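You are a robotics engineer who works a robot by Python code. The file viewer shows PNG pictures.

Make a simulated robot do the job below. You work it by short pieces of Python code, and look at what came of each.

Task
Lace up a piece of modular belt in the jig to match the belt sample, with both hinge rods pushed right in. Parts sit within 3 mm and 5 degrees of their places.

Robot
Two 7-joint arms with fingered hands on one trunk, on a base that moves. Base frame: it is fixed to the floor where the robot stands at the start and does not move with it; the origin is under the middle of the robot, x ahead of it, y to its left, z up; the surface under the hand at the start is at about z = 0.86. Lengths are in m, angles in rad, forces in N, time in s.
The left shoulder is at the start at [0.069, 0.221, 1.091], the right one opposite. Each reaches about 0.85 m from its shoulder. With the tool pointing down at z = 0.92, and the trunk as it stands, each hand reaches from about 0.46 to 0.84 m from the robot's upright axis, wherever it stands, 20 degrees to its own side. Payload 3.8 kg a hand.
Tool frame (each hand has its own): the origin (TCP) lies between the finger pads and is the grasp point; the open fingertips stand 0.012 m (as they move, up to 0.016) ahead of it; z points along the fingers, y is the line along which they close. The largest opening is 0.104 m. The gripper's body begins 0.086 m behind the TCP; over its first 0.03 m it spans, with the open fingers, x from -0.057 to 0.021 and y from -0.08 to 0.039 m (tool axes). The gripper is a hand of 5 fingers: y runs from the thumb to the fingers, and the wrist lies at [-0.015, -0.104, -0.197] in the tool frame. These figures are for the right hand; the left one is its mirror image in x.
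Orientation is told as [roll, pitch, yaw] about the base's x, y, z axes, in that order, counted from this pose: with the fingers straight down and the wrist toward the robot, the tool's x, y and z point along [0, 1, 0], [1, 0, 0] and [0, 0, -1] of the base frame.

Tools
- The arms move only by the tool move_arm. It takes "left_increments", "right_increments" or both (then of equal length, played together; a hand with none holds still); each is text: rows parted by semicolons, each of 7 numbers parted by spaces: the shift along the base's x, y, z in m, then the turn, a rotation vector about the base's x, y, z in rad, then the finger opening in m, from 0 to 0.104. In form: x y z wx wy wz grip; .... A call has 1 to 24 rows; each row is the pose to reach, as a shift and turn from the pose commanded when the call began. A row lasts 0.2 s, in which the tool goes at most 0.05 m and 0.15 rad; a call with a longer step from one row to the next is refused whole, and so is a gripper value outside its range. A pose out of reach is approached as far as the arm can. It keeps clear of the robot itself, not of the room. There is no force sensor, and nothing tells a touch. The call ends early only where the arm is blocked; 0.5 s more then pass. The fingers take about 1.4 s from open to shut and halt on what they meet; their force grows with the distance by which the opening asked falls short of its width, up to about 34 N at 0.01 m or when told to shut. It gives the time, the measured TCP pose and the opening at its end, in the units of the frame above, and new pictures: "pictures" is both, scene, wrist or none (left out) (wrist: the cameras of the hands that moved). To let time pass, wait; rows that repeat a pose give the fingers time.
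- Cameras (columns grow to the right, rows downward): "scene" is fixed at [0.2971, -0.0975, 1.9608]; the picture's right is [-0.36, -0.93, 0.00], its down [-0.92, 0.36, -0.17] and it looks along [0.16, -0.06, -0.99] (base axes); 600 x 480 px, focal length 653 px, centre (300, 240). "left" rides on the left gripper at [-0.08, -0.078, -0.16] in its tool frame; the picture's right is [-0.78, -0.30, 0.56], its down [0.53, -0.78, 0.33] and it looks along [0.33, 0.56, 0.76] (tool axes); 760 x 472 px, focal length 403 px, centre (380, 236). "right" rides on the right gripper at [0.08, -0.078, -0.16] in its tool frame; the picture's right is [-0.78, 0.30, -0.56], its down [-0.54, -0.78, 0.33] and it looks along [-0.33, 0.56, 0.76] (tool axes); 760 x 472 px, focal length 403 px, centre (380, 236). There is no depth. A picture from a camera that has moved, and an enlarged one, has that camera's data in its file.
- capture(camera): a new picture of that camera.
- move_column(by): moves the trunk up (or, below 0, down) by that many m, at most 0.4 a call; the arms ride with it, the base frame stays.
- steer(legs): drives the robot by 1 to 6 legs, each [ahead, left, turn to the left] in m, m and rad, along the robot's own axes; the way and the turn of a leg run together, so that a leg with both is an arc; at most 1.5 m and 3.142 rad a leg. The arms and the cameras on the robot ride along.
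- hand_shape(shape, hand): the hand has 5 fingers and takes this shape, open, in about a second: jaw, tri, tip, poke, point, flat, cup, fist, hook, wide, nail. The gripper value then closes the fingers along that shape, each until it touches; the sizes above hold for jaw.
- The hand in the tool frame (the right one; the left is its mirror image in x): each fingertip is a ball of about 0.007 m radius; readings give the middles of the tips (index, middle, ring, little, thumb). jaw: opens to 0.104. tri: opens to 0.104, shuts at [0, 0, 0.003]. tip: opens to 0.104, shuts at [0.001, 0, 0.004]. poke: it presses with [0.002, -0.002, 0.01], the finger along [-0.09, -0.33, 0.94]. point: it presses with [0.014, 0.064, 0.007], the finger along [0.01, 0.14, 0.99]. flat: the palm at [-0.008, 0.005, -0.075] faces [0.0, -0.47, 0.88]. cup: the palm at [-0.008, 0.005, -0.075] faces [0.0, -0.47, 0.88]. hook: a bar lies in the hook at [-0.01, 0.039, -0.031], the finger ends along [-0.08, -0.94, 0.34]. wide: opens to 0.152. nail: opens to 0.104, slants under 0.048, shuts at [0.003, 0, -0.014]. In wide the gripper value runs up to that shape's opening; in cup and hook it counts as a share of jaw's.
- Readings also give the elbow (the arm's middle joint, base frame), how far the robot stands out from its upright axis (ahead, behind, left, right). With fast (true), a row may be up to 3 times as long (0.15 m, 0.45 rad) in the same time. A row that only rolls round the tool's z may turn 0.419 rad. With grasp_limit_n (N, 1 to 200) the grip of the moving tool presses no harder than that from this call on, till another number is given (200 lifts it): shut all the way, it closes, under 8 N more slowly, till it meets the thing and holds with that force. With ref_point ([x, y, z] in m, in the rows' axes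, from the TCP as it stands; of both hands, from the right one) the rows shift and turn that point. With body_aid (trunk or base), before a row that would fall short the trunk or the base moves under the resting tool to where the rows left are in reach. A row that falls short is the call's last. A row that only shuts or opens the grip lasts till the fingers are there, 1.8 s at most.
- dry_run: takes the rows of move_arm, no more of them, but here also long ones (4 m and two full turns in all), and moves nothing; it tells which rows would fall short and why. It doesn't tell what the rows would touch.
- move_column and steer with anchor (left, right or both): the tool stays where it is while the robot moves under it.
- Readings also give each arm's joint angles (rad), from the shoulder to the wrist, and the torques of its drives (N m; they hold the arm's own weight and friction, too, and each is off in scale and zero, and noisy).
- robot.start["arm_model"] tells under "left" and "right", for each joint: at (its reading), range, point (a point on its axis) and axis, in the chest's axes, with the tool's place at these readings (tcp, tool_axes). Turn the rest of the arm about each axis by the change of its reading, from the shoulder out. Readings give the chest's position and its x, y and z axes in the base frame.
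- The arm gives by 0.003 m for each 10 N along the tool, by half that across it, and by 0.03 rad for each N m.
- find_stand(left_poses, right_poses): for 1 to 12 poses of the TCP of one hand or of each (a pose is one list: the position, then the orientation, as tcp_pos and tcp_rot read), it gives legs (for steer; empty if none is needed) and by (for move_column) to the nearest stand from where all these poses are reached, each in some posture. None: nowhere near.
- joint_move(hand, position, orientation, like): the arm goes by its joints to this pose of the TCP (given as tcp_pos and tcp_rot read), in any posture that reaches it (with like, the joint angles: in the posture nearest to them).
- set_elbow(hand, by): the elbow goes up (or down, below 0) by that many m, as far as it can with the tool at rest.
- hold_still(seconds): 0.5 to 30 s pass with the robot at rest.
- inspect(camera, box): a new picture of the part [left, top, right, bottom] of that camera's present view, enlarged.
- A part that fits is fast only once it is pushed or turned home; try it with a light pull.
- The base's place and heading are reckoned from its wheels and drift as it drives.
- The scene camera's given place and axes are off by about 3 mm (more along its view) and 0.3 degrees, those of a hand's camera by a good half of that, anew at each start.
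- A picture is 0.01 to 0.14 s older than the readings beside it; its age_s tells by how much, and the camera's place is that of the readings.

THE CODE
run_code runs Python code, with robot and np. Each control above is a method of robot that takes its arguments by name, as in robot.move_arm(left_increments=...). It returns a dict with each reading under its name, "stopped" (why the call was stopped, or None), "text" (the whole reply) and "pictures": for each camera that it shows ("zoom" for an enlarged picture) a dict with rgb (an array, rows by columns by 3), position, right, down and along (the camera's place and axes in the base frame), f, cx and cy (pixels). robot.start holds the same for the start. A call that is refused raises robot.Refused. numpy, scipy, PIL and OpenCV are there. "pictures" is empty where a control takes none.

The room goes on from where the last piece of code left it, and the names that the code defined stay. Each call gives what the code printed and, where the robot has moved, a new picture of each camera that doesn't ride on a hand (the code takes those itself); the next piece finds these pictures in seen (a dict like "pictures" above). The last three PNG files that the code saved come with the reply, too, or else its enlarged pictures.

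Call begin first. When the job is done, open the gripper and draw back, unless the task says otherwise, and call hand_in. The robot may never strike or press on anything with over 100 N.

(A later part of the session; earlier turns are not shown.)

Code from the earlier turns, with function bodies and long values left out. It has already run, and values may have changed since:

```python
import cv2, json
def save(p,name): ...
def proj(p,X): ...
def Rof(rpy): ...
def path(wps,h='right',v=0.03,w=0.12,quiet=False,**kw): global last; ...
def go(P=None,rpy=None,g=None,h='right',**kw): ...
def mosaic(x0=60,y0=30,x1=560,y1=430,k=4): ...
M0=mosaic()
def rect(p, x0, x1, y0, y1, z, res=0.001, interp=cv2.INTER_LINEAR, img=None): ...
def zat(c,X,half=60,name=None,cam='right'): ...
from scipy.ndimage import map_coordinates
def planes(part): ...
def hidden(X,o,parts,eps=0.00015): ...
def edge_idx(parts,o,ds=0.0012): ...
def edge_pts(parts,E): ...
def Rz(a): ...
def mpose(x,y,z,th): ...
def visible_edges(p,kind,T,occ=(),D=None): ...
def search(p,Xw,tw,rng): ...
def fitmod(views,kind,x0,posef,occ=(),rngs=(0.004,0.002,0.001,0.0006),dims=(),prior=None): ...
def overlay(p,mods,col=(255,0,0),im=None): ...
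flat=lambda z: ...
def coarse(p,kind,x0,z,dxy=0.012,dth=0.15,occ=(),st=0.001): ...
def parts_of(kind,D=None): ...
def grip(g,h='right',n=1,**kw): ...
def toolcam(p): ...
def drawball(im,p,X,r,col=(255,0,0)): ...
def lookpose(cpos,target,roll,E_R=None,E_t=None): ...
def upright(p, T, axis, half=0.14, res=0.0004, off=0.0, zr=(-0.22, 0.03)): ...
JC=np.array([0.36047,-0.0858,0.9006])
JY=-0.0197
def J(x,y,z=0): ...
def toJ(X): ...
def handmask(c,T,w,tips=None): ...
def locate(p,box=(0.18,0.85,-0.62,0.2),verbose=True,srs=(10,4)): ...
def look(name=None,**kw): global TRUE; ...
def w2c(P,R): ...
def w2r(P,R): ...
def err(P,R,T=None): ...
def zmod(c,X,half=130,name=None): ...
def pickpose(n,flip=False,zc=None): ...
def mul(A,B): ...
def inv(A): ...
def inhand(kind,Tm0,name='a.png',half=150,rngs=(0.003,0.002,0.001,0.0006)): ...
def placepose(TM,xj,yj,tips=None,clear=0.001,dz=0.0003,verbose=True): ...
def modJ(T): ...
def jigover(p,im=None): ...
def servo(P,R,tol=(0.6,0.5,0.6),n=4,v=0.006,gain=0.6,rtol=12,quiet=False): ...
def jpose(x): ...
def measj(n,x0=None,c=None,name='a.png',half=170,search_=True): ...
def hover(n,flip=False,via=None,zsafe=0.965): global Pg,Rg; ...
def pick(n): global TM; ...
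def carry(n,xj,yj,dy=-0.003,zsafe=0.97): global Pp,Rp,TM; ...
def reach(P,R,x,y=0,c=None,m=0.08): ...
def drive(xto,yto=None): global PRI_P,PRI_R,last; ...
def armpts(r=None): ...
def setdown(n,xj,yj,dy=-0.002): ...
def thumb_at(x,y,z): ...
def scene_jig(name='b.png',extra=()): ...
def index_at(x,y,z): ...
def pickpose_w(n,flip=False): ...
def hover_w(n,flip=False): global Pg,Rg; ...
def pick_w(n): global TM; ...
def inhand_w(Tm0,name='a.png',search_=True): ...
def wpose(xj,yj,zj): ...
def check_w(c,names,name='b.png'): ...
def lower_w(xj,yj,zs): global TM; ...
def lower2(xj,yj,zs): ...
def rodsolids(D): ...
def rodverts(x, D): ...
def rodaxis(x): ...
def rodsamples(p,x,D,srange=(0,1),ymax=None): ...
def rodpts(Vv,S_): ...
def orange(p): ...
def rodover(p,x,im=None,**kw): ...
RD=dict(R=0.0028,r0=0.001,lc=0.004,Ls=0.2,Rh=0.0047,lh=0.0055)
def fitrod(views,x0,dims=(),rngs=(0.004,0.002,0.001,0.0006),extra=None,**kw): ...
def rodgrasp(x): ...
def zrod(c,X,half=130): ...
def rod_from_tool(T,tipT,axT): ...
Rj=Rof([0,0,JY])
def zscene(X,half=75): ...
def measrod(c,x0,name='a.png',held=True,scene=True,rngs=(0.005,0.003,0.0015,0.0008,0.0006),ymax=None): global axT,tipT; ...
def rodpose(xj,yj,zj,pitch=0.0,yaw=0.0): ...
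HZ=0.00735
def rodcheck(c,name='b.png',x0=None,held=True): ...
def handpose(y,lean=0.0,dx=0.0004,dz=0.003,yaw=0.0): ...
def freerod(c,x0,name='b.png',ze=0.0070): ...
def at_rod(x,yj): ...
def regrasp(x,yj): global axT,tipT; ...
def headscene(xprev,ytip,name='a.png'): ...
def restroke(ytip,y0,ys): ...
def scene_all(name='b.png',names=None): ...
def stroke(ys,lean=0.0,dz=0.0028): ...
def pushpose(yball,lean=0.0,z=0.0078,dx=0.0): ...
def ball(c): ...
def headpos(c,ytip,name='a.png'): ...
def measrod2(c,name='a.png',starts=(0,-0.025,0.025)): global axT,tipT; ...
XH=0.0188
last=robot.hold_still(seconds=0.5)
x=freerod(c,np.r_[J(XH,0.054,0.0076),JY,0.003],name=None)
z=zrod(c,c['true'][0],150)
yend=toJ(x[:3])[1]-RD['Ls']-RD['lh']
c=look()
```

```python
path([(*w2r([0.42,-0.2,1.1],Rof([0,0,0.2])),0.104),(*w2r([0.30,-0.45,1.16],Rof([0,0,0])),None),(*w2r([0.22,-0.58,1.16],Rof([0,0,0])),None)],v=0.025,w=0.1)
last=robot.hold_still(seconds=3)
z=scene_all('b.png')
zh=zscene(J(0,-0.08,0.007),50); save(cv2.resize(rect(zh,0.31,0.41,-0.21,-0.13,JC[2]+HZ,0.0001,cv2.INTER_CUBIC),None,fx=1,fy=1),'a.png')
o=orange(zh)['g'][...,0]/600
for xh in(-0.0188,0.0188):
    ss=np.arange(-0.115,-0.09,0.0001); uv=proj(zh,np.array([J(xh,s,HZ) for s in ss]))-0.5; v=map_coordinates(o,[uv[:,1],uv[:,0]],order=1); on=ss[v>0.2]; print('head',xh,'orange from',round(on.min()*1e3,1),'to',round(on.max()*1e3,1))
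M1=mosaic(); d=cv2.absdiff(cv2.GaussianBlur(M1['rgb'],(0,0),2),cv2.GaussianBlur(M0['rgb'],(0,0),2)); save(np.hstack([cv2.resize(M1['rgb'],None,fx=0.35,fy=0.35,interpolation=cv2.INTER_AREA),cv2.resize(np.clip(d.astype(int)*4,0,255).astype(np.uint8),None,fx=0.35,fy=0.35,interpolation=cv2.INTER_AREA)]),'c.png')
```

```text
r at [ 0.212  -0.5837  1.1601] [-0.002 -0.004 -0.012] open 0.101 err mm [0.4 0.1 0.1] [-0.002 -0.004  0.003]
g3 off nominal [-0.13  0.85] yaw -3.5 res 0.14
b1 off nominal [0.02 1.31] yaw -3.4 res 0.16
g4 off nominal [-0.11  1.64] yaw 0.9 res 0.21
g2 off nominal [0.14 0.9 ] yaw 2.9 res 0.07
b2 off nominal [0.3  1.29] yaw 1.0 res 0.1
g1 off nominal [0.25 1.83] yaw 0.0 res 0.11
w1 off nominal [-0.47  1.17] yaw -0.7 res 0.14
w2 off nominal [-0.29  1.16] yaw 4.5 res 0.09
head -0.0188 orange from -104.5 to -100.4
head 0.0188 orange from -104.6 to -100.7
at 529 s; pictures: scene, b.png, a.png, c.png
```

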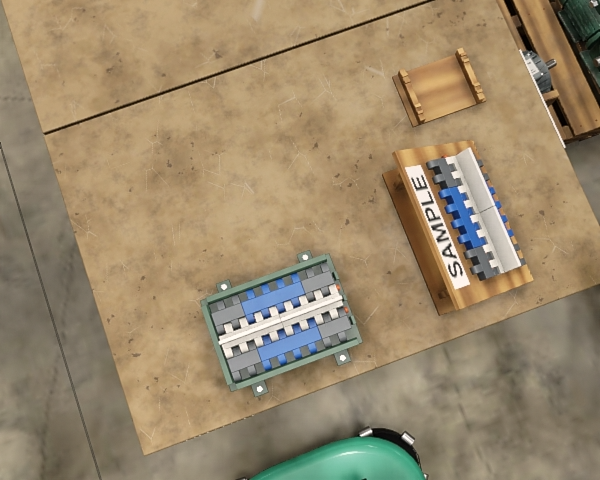

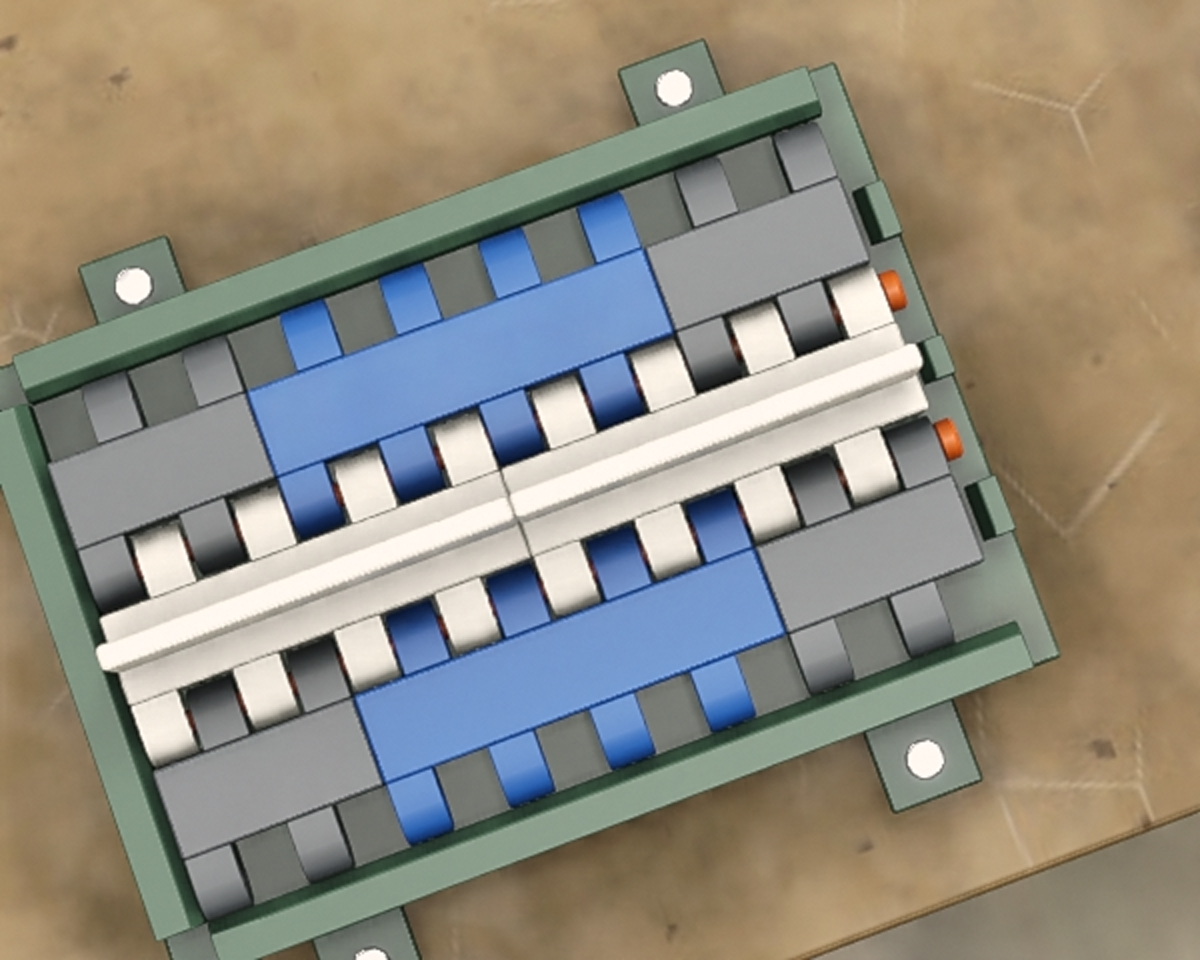

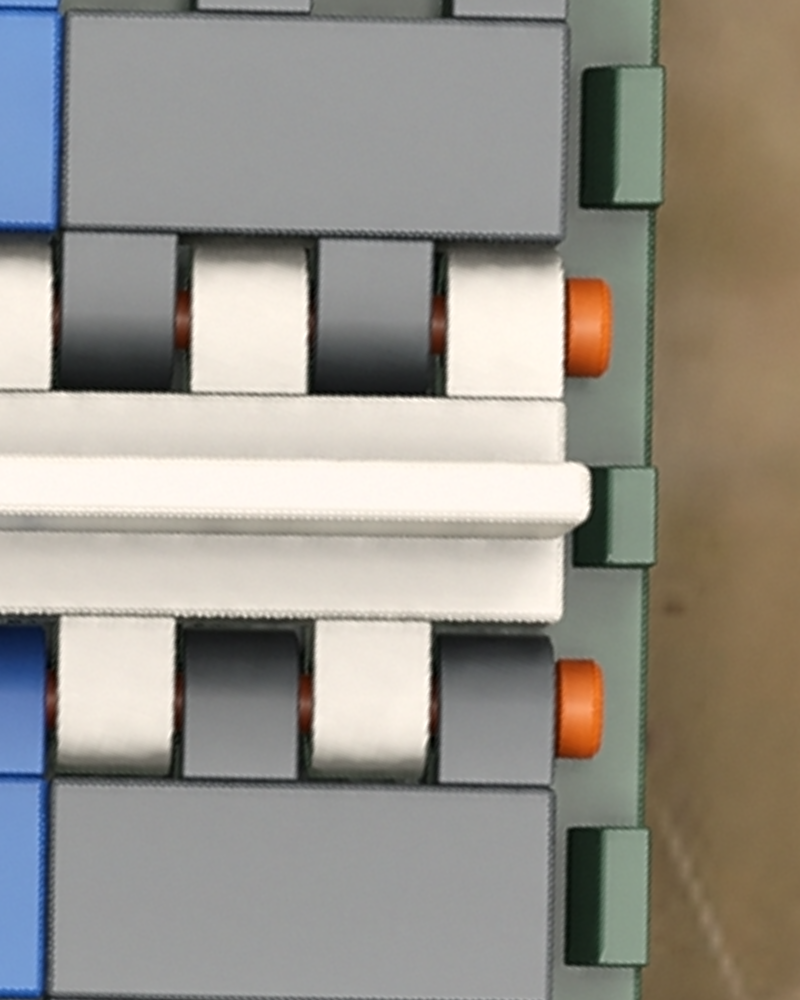

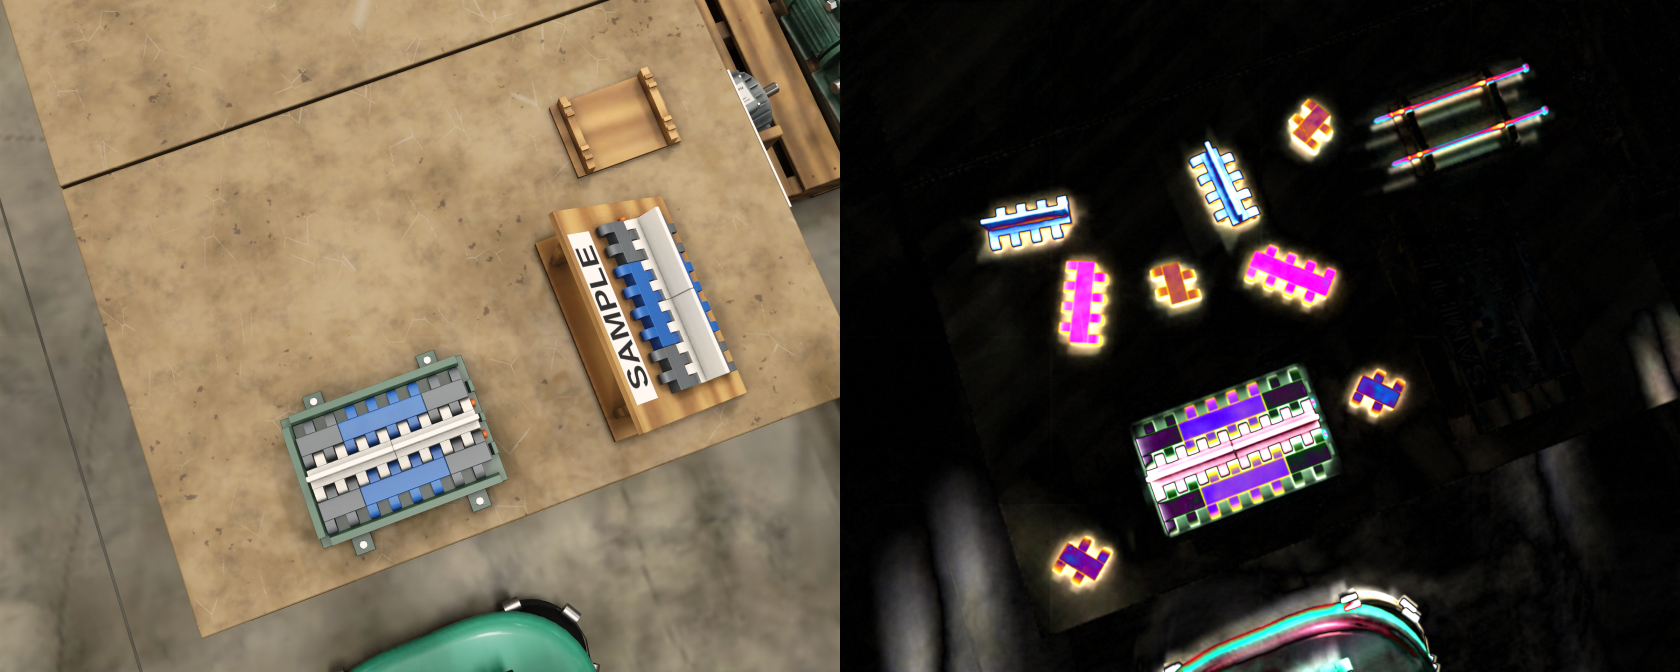

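Request:
hand_in()

```text
Handed in.
```

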